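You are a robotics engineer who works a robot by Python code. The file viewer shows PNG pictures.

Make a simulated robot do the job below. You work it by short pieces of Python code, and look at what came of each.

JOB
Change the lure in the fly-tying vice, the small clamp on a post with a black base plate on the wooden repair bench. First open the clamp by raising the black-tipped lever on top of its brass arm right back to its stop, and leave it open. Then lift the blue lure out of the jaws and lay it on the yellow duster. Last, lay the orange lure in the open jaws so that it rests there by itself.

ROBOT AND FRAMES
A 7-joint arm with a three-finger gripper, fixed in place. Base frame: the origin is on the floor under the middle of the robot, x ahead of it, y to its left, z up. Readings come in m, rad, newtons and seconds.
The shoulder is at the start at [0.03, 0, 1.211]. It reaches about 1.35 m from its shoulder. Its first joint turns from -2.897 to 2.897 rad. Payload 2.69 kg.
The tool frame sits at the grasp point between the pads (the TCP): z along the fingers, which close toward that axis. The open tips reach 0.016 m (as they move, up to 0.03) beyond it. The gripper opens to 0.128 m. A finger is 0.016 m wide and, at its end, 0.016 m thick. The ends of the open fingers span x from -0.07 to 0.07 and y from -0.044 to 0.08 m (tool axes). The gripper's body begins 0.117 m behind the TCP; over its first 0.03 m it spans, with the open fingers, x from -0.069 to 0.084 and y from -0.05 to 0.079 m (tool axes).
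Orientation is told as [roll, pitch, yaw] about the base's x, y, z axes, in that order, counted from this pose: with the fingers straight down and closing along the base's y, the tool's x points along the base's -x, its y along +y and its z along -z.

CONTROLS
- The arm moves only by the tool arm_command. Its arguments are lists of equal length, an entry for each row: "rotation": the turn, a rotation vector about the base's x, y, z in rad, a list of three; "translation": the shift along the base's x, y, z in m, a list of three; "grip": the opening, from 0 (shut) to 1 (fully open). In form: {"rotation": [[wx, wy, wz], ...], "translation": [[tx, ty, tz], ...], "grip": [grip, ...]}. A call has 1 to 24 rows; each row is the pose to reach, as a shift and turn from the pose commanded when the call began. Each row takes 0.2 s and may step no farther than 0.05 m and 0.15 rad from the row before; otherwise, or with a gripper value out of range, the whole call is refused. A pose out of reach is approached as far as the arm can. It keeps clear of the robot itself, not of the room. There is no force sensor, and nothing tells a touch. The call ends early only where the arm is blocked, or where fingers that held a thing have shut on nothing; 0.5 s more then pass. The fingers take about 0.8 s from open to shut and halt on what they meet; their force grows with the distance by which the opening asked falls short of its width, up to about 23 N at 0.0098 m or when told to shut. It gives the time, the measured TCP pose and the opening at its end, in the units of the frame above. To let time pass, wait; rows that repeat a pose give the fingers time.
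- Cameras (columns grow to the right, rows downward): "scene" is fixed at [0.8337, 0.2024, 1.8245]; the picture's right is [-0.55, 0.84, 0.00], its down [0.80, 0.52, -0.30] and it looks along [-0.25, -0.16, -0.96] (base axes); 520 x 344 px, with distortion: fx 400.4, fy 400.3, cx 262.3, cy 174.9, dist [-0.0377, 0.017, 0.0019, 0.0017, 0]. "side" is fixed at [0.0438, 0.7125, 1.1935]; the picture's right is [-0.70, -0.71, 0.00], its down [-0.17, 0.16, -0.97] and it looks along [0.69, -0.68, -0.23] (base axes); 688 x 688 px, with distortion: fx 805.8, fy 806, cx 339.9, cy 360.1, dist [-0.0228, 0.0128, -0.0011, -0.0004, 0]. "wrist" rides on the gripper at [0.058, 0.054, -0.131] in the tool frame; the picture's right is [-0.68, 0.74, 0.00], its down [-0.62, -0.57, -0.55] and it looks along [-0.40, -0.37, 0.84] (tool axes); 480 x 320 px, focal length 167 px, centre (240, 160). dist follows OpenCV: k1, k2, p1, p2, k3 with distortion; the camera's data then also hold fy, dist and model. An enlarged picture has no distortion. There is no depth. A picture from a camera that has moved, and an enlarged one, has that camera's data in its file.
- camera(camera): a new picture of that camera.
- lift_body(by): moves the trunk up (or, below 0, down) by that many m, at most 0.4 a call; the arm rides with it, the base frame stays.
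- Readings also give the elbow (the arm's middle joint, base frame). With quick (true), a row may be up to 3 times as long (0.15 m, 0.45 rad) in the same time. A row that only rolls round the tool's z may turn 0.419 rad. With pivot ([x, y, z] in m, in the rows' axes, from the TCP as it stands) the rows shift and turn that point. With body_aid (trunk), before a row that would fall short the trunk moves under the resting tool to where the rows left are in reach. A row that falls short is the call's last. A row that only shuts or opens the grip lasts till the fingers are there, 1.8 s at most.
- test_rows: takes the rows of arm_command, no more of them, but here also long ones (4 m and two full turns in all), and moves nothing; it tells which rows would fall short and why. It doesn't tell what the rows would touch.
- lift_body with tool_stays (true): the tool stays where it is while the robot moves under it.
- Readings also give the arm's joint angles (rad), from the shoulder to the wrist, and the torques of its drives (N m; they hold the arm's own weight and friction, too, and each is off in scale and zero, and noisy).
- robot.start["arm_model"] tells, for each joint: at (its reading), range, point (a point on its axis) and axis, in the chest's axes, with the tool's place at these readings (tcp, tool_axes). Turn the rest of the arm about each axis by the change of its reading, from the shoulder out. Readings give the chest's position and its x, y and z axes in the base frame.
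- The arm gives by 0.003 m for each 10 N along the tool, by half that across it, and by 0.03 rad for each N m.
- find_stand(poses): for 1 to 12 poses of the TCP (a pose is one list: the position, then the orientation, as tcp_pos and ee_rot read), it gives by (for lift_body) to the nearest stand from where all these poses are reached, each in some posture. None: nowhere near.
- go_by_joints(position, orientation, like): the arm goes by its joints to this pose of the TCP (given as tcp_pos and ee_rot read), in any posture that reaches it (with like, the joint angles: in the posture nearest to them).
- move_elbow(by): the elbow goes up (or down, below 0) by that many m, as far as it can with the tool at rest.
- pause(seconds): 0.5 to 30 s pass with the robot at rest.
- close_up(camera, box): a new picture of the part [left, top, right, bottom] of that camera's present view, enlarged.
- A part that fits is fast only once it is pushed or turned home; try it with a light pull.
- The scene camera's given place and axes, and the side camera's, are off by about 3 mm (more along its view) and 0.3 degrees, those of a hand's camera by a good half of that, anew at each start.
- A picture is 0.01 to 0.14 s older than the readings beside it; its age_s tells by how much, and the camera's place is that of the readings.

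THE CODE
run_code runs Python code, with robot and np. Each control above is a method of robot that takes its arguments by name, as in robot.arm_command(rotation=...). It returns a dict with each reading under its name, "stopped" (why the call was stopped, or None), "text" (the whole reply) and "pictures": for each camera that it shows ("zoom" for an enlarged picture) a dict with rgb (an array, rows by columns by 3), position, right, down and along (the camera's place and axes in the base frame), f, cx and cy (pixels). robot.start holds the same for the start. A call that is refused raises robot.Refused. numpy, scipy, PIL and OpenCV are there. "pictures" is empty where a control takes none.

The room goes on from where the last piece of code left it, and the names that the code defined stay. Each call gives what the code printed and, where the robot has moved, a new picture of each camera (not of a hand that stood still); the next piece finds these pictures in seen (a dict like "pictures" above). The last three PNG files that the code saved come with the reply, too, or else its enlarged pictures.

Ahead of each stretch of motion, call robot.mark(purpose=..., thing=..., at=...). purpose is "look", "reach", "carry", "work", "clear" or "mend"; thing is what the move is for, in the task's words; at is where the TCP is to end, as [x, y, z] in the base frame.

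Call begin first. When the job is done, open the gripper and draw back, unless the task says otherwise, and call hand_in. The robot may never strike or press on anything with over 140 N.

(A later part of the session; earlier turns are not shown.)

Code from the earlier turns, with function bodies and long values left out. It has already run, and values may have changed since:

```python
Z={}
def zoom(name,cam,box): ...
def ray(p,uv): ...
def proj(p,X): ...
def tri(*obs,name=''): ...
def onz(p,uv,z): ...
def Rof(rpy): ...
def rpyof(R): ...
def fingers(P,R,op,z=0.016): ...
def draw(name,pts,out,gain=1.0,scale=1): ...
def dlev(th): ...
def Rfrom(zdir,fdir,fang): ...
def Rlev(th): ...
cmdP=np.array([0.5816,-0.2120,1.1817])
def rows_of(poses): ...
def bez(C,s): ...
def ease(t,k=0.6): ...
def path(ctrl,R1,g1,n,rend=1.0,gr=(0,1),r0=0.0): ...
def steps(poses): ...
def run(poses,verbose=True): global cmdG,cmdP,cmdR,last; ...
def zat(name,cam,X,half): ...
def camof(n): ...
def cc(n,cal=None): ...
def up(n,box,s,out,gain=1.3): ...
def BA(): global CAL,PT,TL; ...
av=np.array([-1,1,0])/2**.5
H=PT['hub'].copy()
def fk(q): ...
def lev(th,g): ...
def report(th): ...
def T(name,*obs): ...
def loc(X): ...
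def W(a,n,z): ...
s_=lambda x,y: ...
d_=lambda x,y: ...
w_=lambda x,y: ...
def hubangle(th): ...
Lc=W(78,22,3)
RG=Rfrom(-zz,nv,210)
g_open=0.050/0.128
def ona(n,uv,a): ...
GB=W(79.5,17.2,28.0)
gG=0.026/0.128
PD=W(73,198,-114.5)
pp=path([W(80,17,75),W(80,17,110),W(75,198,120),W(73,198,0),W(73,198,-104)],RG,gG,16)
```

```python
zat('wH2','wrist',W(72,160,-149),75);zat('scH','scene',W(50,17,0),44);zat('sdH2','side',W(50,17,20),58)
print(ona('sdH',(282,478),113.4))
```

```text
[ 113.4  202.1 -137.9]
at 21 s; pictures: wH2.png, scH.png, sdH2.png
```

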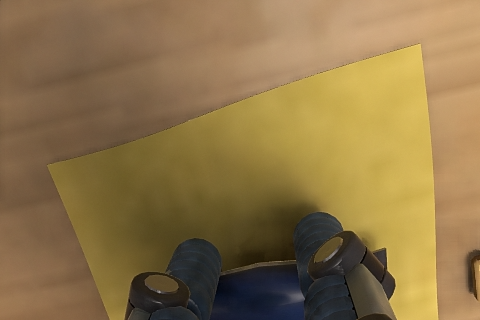

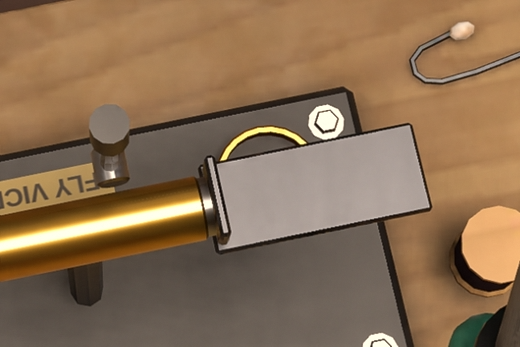

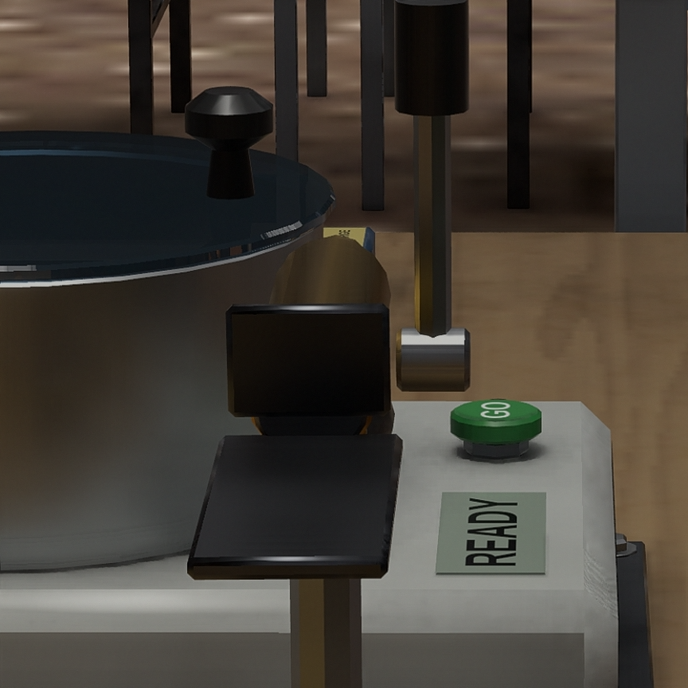

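```python
T('d1',('wH2',(47,165)),('sdDu',(595,240)));T('d2',('wH2',(421,43)),('sdDu',(542,436)))
T('flapR',('scH',(214,158)),('sdH2',(387,307)));T('flapL',('scH',(230,234)),('sdH2',(229,307)))
T('tip',('scH',(109,124)),('sdH2',(432,-3)))
print(ona('sdG',(289,559),120.4))
zat('scO','scene',W(273,21,-140),44)
Z['wG_full']['P']=None
print([proj(cc('wG_full'),W(*x)) for x in [(314.7,13.2,-147.7),(314.6,29,-147.8),(237,21.2,-140)]])
up('wG_full',(320,55,400,105),10,'a.png',1.0)
```

```text
d1 [0.7853 0.2148 0.8197] res mm [np.float64(1.0), np.float64(1.0)]
    a,n,z mm from hub [  11.8  149.9 -149.7]
d2 [0.6953 0.2927 0.82  ] res mm [np.float64(1.0), np.float64(1.0)]
    a,n,z mm from hub [ 130.5  141.3 -149.4]
flapR [0.6678 0.1318 0.988 ] res mm [np.float64(0.4), np.float64(0.4)]
    a,n,z mm from hub [36.2  8.1 18.7]
flapL [0.688  0.1518 0.988 ] res mm [np.float64(0.0), np.float64(0.0)]
    a,n,z mm from hub [36.  36.6 18.6]
tip [0.688  0.1004 1.0393] res mm [np.float64(0.0), np.float64(0.0)]
    a,n,z mm from hub [-0.3  0.2 69.9]
[120.4  22.2  -3.4]
[array([382.2841,  68.0942]), array([379.899 ,  78.7212]), array([333.4939,  85.3833])]
at 21 s; pictures: scO.png, a.png
```

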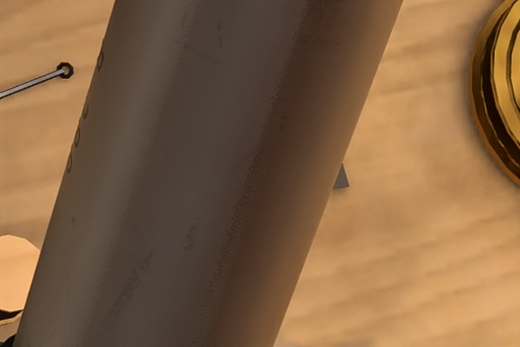

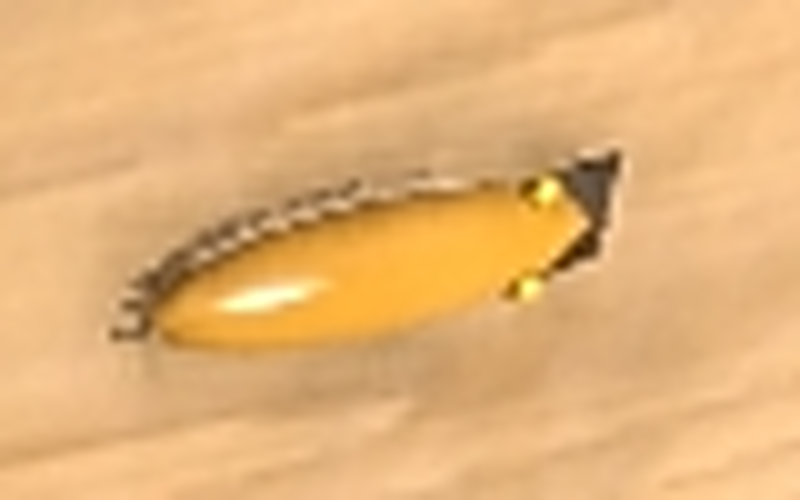

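```python
PD=W(73,198,-112.8)
robot.mark(purpose='carry',thing='blue lure',at=PD.tolist())
run([(W(73,198,-109.5),RG,gG),(PD,RG,gG)],False);print(loc(np.array(last['tcp_pos'])),last['joint torques'])
robot.mark(purpose='clear',thing='blue lure',at=W(73,198,-82).tolist())
run([(PD,RG,g_open),(W(73,198,-101),RG,g_open),(W(73,198,-82),RG,g_open)],False)
robot.mark(purpose='reach',thing='orange lure',at=W(273.5,16.5,-115.5).tolist())
pp=path([W(85,188,-25),W(273.5,16.5,0),W(273.5,16.5,-45),W(273.5,16.5,-88)],RG,g_open,14)
print(steps(pp));print([loc(p[0]).tolist() for p in pp])
run(pp);print(loc(np.array(last['tcp_pos'])))
zat('wI','wrist',W(274,21,-135),50);zat('sdI','side',W(274,21,-125),58);zat('sdI2','side',W(73,203,-140),58);
```

```text
[  73.3  199.8 -114.1] [0.73, -52.17, -33.63, -13.54, -0.29, -0.4, 0.05]
(np.float64(0.04198108352171081), 8.137523023693903e-17)
[[76.2, 195.2, -73.8], [84.9, 187.4, -63.1], [101.2, 172.8, -51.5], [124.9, 151.4, -40.9], [154.0, 125.0, -32.7], [184.9, 97.0, -28.2], [213.8, 70.7, -28.1], [237.7, 49.0, -32.4], [254.9, 33.4, -40.2], [265.6, 23.7, -50.6], [270.9, 18.8, -61.8], [273.0, 17.0, -72.6], [273.5, 16.5, -81.6], [273.5, 16.5, -88.0]]
time_s: 26.2
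tcp_pos: [0.5064, 0.3046, 0.8814]
ee_rot: [0.0, -0.001, 1.311]
opening: 0.0497
joint angles: [-0.571, 0.225, 0.714, 1.77, -0.002, 0.431, -0.738]
joint torques: [0.94, -35.95, -27.88, -9.8, -0.02, -0.23, -0.03]
elbow: [0.2913, 0.1687, 1.6055]
joints allow a turn about the tool's z of: [3.665, -2.269]
trunk travel left (down, up): [-0.158, 0.192]
chest position: [-0.0002, -0.0006, 1.2113]
chest axes: [[1.0, 0.0001, -0.0001], [-0.0001, 1.0, 0.0], [0.0001, 0.0, 1.0]]
stopped None err mm [ 0.5077 -0.9609  0.0289] rot err [ 0.001  -0.0003  0.002 ]
[272.5  16.2 -88. ]
at 26 s; pictures: scene, wrist, side, wI.png, sdI.png, sdI2.png
```

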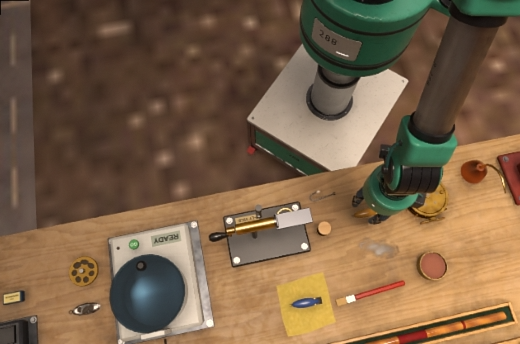

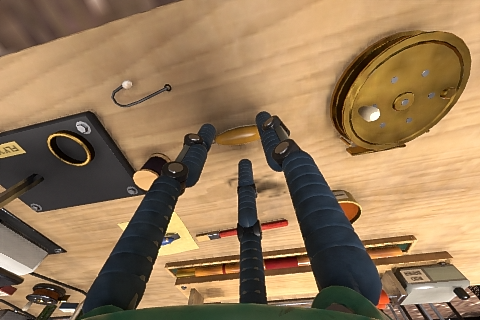

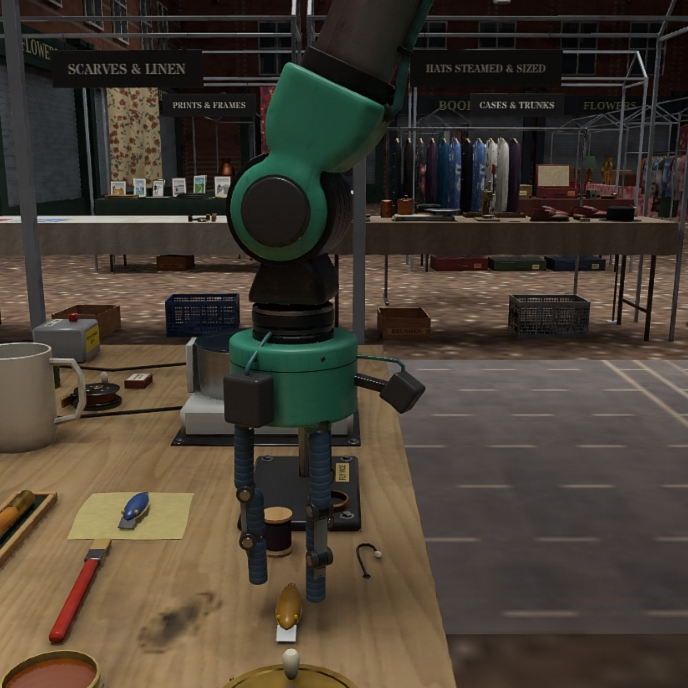

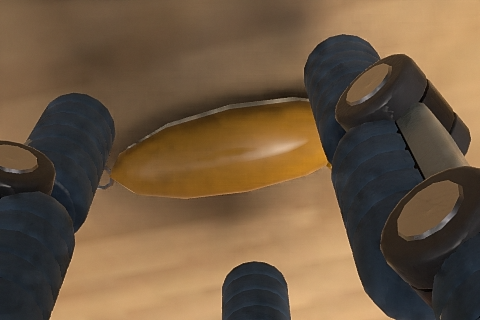

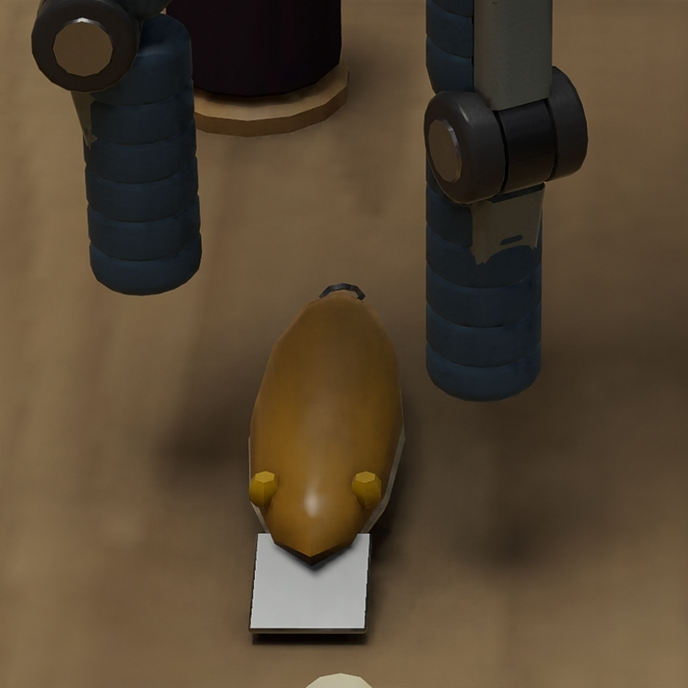

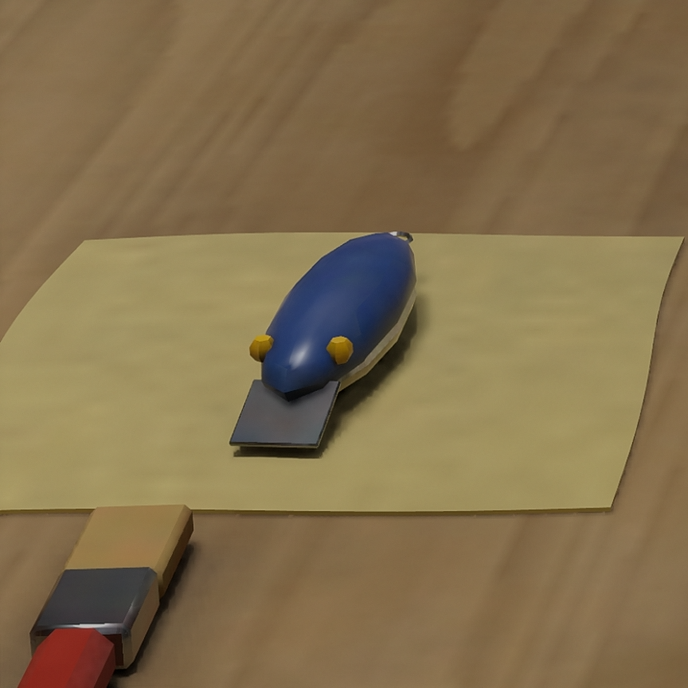

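```python
print(ona('sdI',(146,272),272.5),ona('sdI',(484,378),301))
GO=W(274.5,16.9,-115.8)
robot.mark(purpose='reach',thing='orange lure',at=GO.tolist())
run(path([GO],RG,0.047/0.128,3)+[(GO,RG,gG)])
print(loc(np.array(last['tcp_pos'])))
zat('wJ','wrist',W(274,21,-140),50);zat('sdJ','side',W(274,21,-130),58);
```

```text
[ 272.5   47.1 -117.9] [ 301.    -2.  -117.8]
time_s: 27.6
tcp_pos: [0.5031, 0.3071, 0.8537]
ee_rot: [0.0, 0.001, 1.311]
opening: 0.0299
joint angles: [-0.576, 0.265, 0.735, 1.751, -0.003, 0.393, -0.733]
joint torques: [0.36, -36.57, -26.97, -9.11, -0.24, -0.12, 0.05]
elbow: [0.3062, 0.176, 1.5875]
joints allow a turn about the tool's z of: [3.665, -2.269]
trunk travel left (down, up): [-0.158, 0.192]
chest position: [-0.0002, -0.0005, 1.2113]
chest axes: [[1.0, 0.0001, -0.0001], [-0.0001, 1.0, -0.0001], [0.0001, 0.0001, 1.0]]
stopped None err mm [-2.3681  0.5491  0.1289] rot err [-0.001   0.0003  0.002 ]
[ 276.6   15.6 -115.7]
at 28 s; pictures: scene, wrist, side, wJ.png, sdJ.png
```

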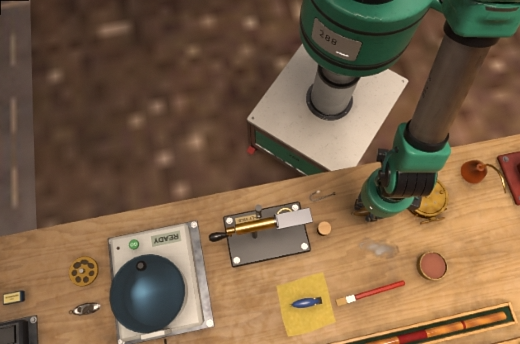

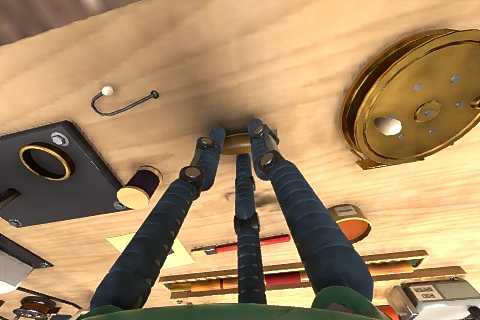

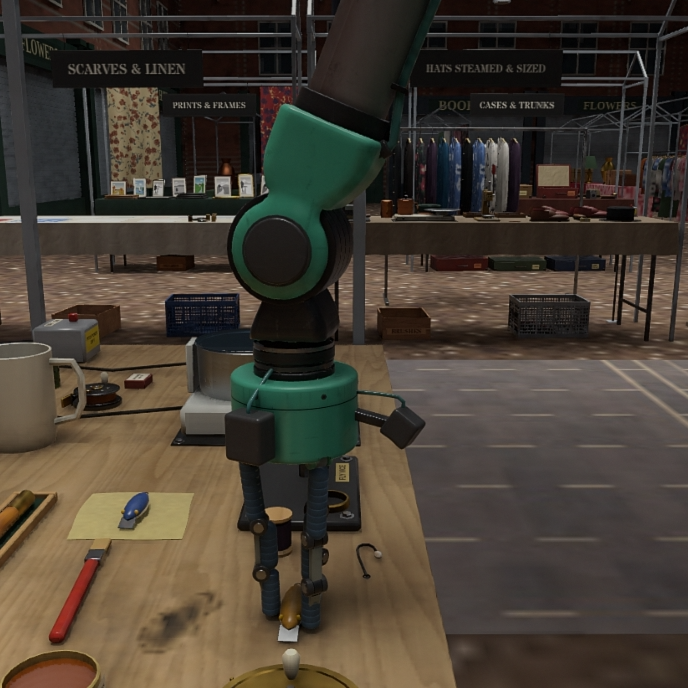

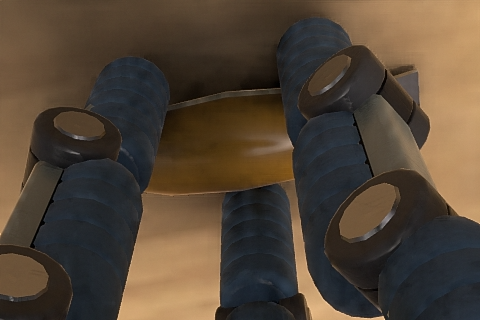

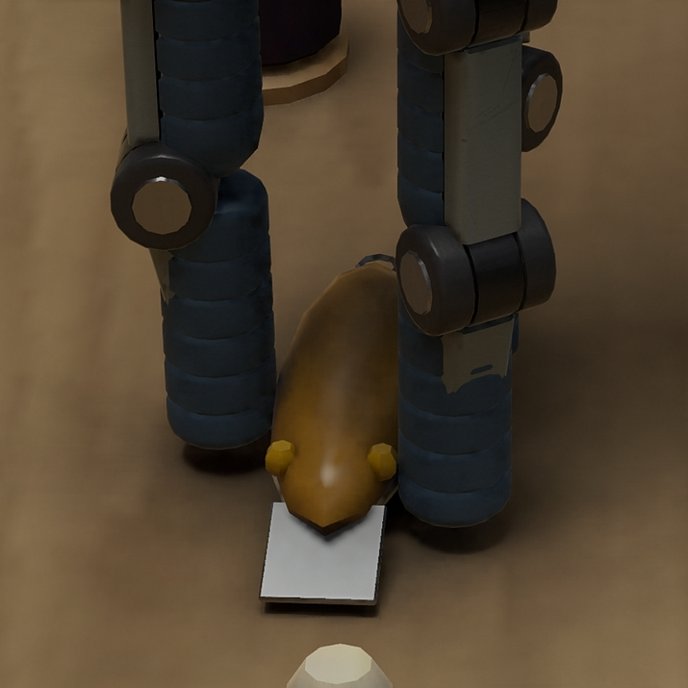

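```python
robot.mark(purpose='carry',thing='orange lure',at=W(77,17.7,28).tolist())
pp=path([W(274,17,-10),W(240,17,125),W(80,17.7,125),W(77.5,17.7,75),W(77.5,17.7,38)],RG,gG,15)
print(steps(pp));print([loc(p[0]).tolist() for p in pp])
assert all(loc(p[0])[2]>55 or loc(p[0])[0]>185 or loc(p[0])[0]<85 for p in pp)
run(pp);print(loc(np.array(last['tcp_pos'])))
zat('wK','wrist',W(72,22,8),50);zat('sdK','side',W(70,17,25),58);
```

```text
(np.float64(0.038534107760735306), 8.137523023693903e-17)
[[274.0, 16.9, -97.4], [271.6, 16.9, -71.0], [265.4, 17.0, -38.8], [253.6, 17.0, -3.8], [235.0, 17.1, 29.9], [210.1, 17.2, 58.6], [181.0, 17.3, 79.1], [151.2, 17.4, 90.2], [124.3, 17.5, 92.2], [103.3, 17.6, 86.9], [89.3, 17.7, 76.9], [81.6, 17.7, 65.1], [78.4, 17.7, 53.8], [77.6, 17.7, 44.5], [77.5, 17.7, 38.0]]
time_s: 31.0
tcp_pos: [0.647, 0.1681, 1.0072]
ee_rot: [0.0, 0.001, 1.311]
opening: 0.0299
joint angles: [-0.265, 0.194, 0.572, 1.677, -0.002, 0.7, -1.044]
joint torques: [0.55, -38.06, -30.55, -12.85, -0.36, -0.29, 0.12]
elbow: [0.2986, 0.07, 1.6474]
joints allow a turn about the tool's z of: [4.014, -1.92]
trunk travel left (down, up): [-0.158, 0.192]
chest position: [-0.0001, -0.0005, 1.2113]
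chest axes: [[1.0, 0.0001, -0.0002], [-0.0001, 1.0, -0.0001], [0.0002, 0.0001, 1.0]]
stopped None err mm [ 1.6662  0.2835 -0.1711] rot err [-0.001   0.0003  0.002 ]
[76.5 19.1 37.8]
at 31 s; pictures: scene, wrist, side, wK.png, sdK.png
```

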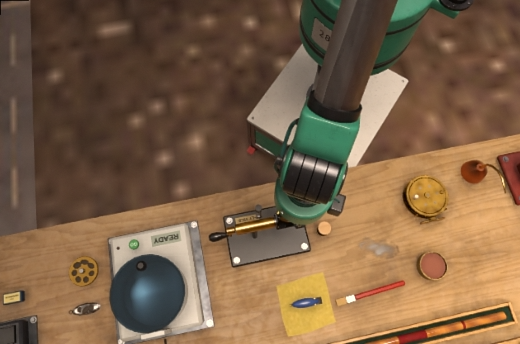

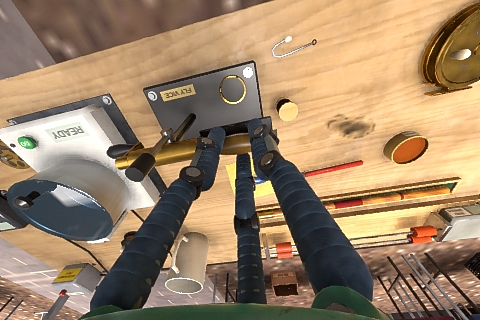

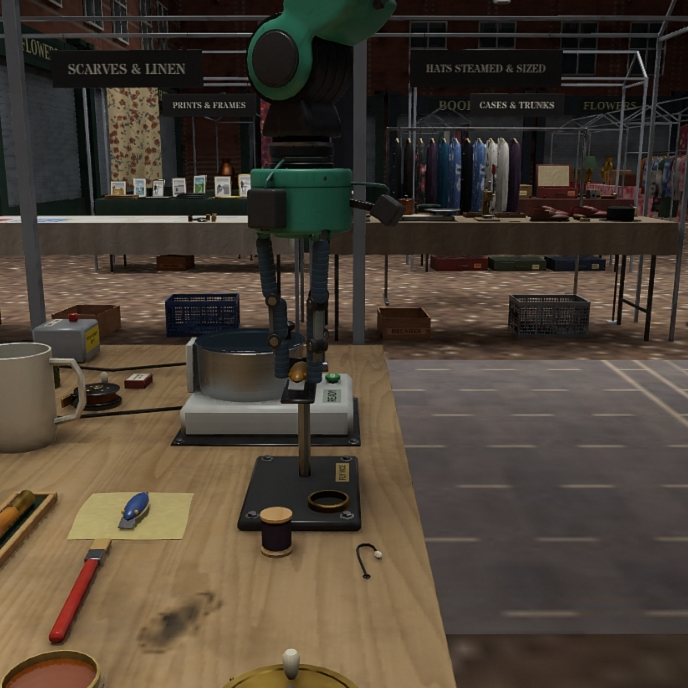

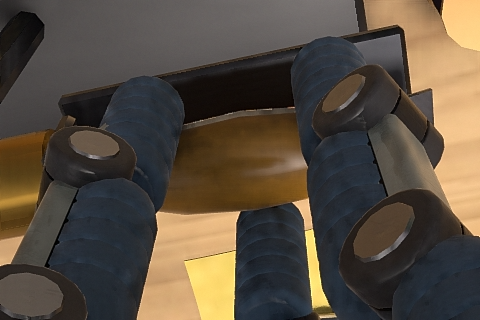

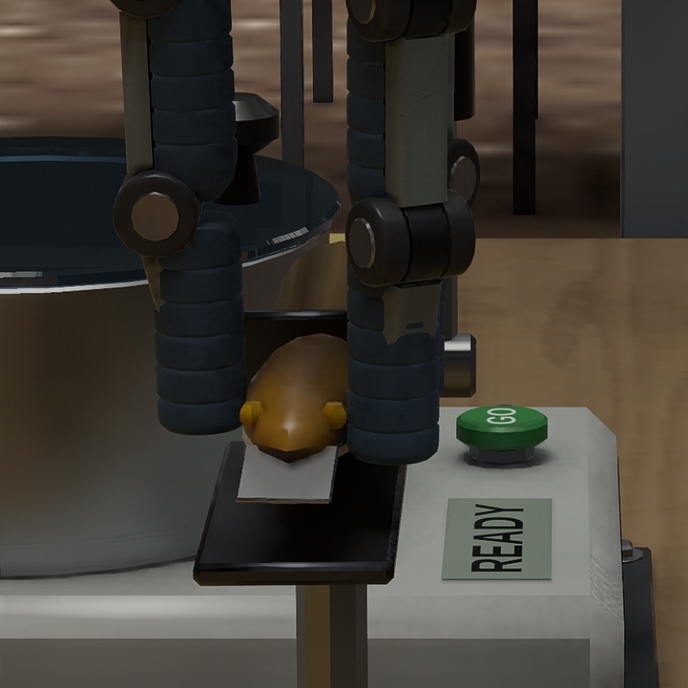

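```python
T('lipR',('wK',(431,89)),('sdK',(331,500)));T('plateR',('wK',(404,30)),('sdK',(392,570)))
T('blue lipR then',('wG',(420,85)),('sdG',(336,560)))
print(ona('sdK',(284,498),116),ona('sdK',(293,413),98))
```

```text
lipR [0.617  0.1939 0.9754] res mm [np.float64(0.9), np.float64(0.9)]
    a,n,z mm from hub [116.   16.1   6. ]
plateR [0.612  0.1851 0.9625] res mm [np.float64(1.2), np.float64(1.2)]
    a,n,z mm from hub [113.3   6.3  -6.9]
blue lipR then [0.6139 0.1962 0.9662] res mm [np.float64(1.3), np.float64(1.3)]
    a,n,z mm from hub [119.8  15.5  -3.1]
[116.   23.2   6. ] [98.  22.6 16. ]
at 31 s; pictures: none, as the robot has not moved
```

```python
PO=W(78.5,17.1,28.3)
robot.mark(purpose='carry',thing='orange lure',at=PO.tolist())
run([(W(78.3,17.2,32),RG,gG),(PO,RG,gG)],False);print(loc(np.array(last['tcp_pos'])),last['joint torques'])
zat('sdL0','side',W(70,17,25),58)
robot.mark(purpose='clear',thing='orange lure',at=PO.tolist())
run([(PO,RG,0.046/0.128)])
zat('wL','wrist',W(72,22,3),50);zat('sdL','side',W(70,17,25),58);
```

```text
[78.4 18.5 28. ] [0.22, -36.72, -29.41, -12.35, -0.37, -0.26, 0.1]
time_s: 32.6
tcp_pos: [0.6452, 0.1691, 0.997]
ee_rot: [0.0, 0.001, 1.311]
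opening: 0.0456
joint angles: [-0.269, 0.201, 0.579, 1.677, -0.002, 0.682, -1.04]
joint torques: [0.37, -37.4, -29.88, -13.1, -0.24, -0.07, 0.14]
elbow: [0.3019, 0.074, 1.6447]
joints allow a turn about the tool's z of: [4.014, -1.92]
trunk travel left (down, up): [-0.158, 0.192]
chest position: [-0.0001, -0.0005, 1.2113]
chest axes: [[1.0, 0.0001, -0.0001], [-0.0001, 1.0, -0.0001], [0.0001, 0.0001, 1.0]]
stopped None err mm [ 0.9976  1.0006 -0.6711] rot err [-0.001   0.0003  0.002 ]
at 33 s; pictures: scene, wrist, side, sdL0.png, wL.png, sdL.png
```

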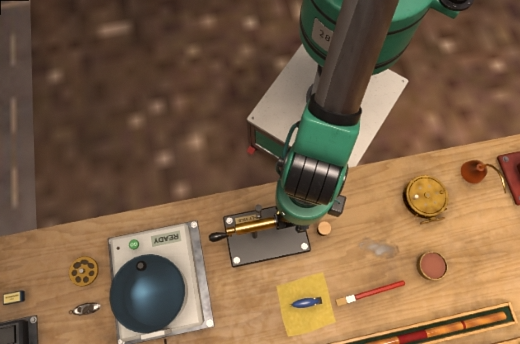

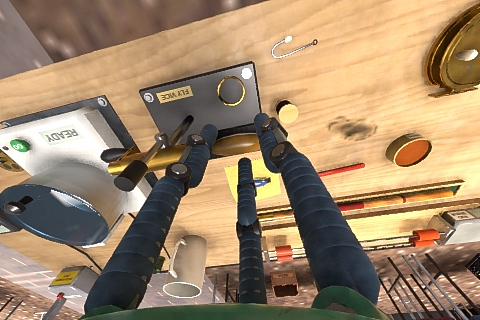

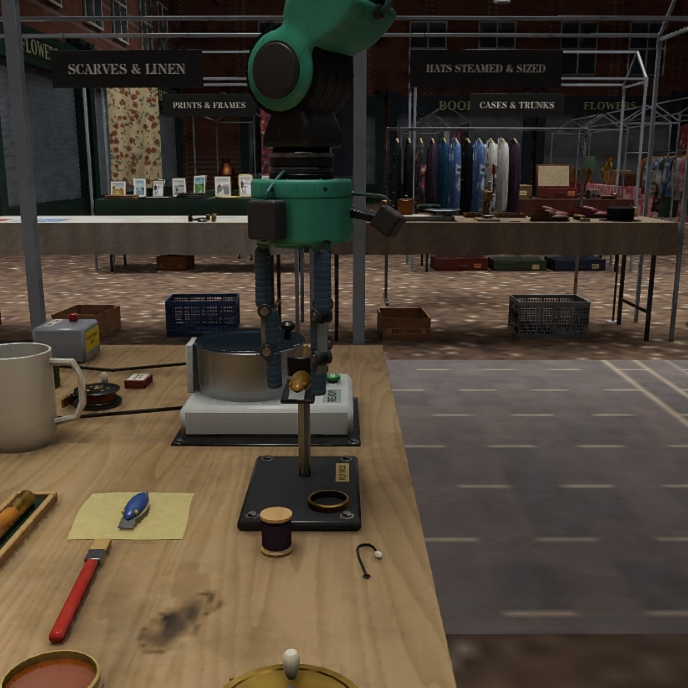

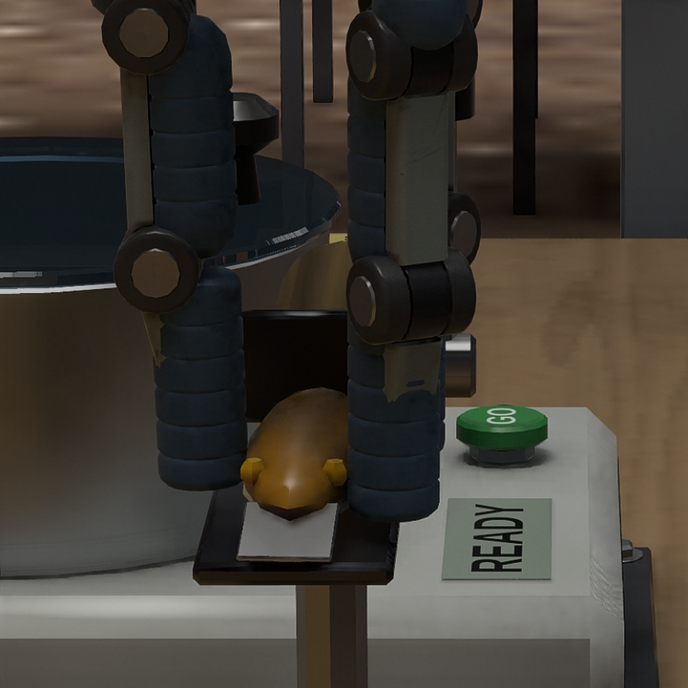

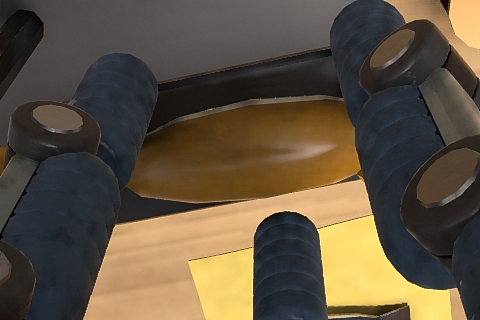

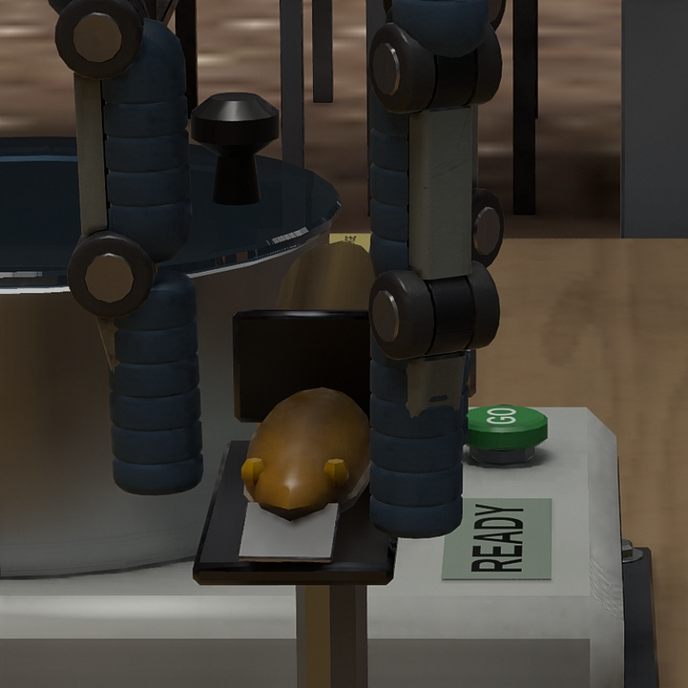

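```python
END=W(95,-90,210)
robot.mark(purpose='clear',thing='orange lure',at=END.tolist())
pp=path([W(78.5,17.1,100),W(80,17,190),END],RG,1.0,9,gr=(0.45,1))
print(steps(pp));print([(loc(p[0]).tolist(),round(p[2],2)) for p in pp])
run(pp)
zat('scM','scene',W(55,17,0),44);zat('sdM','side',W(50,17,20),58);zat('scM2','scene',W(72,203,-150),60);
```

```text
(np.float64(0.03158077058899171), 8.137523023693903e-17)
[([78.5, 17.1, 42.5], np.float64(0.36)), ([78.7, 16.6, 64.8], np.float64(0.36)), ([79.2, 14.5, 92.9], np.float64(0.36)), ([80.3, 8.7, 123.5], np.float64(0.36)), ([82.2, -3.0, 152.8], np.float64(0.48)), ([85.1, -21.5, 177.3], np.float64(0.61)), ([88.6, -45.4, 194.8], np.float64(0.74)), ([92.2, -70.5, 205.2], np.float64(0.87)), ([95.0, -90.0, 210.0], np.float64(1.0))]
time_s: 34.9
tcp_pos: [0.5554, 0.1043, 1.1806]
ee_rot: [0.0, -0.003, 1.311]
opening: 0.1282
joint angles: [-0.194, -0.127, 0.473, 1.864, 0.002, 0.932, -1.119]
joint torques: [0.4, -25.29, -27.35, -15.75, -0.33, -0.24, 0.06]
elbow: [0.1287, 0.0199, 1.7292]
joints allow a turn about the tool's z of: [4.014, -1.745]
trunk travel left (down, up): [-0.158, 0.192]
chest position: [-0.0, -0.0004, 1.2112]
chest axes: [[1.0, 0.0001, -0.0003], [-0.0001, 1.0, -0.0002], [0.0003, 0.0002, 1.0]]
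stopped None err mm [-1.404   0.2645  1.2289] rot err [ 0.0029 -0.0008  0.002 ]
at 35 s; pictures: scene, wrist, side, scM.png, sdM.png, scM2.png
```

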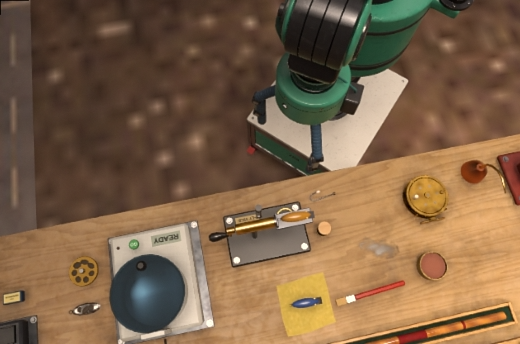

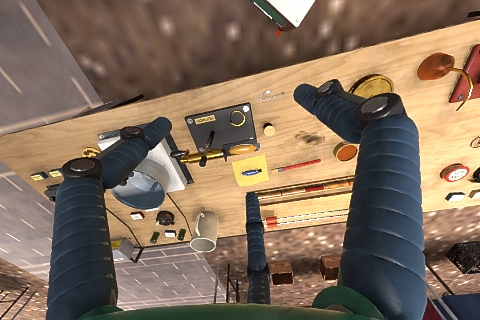

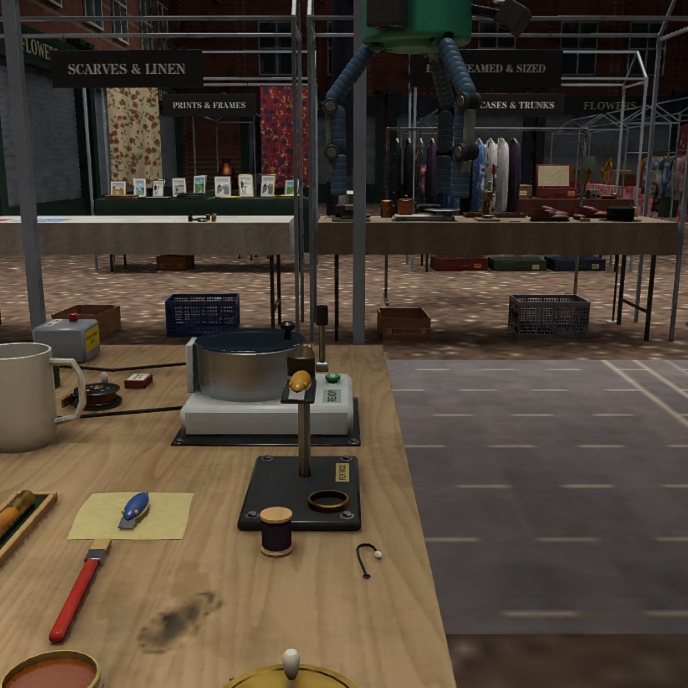

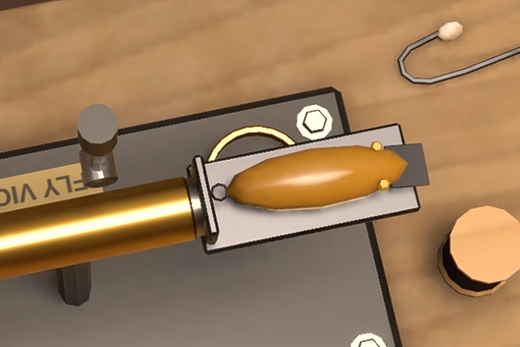

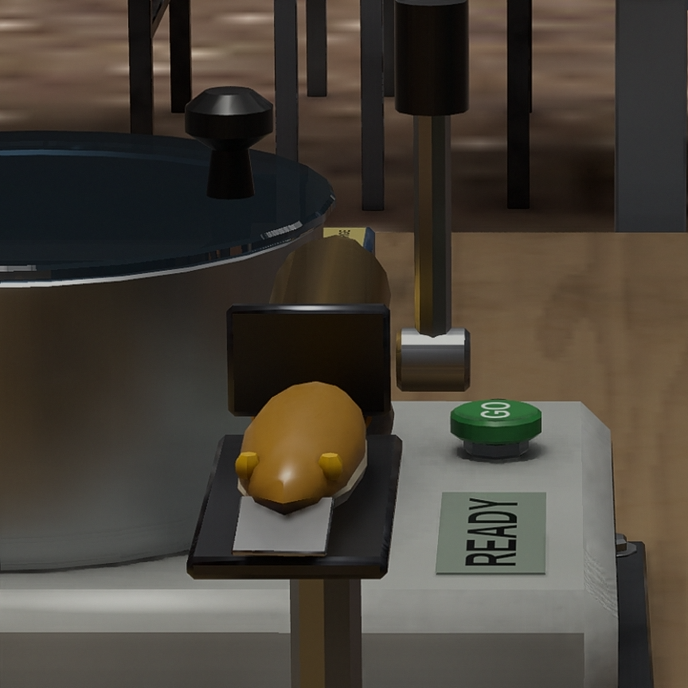

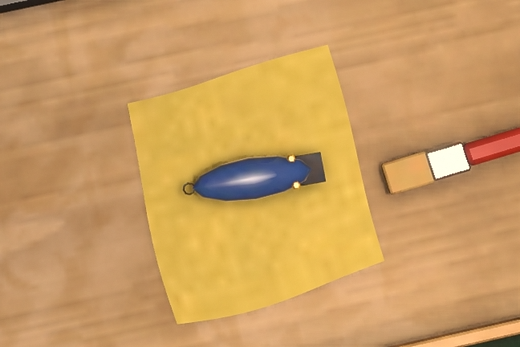

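Request:
hand_in()

```text
Handed in.
```

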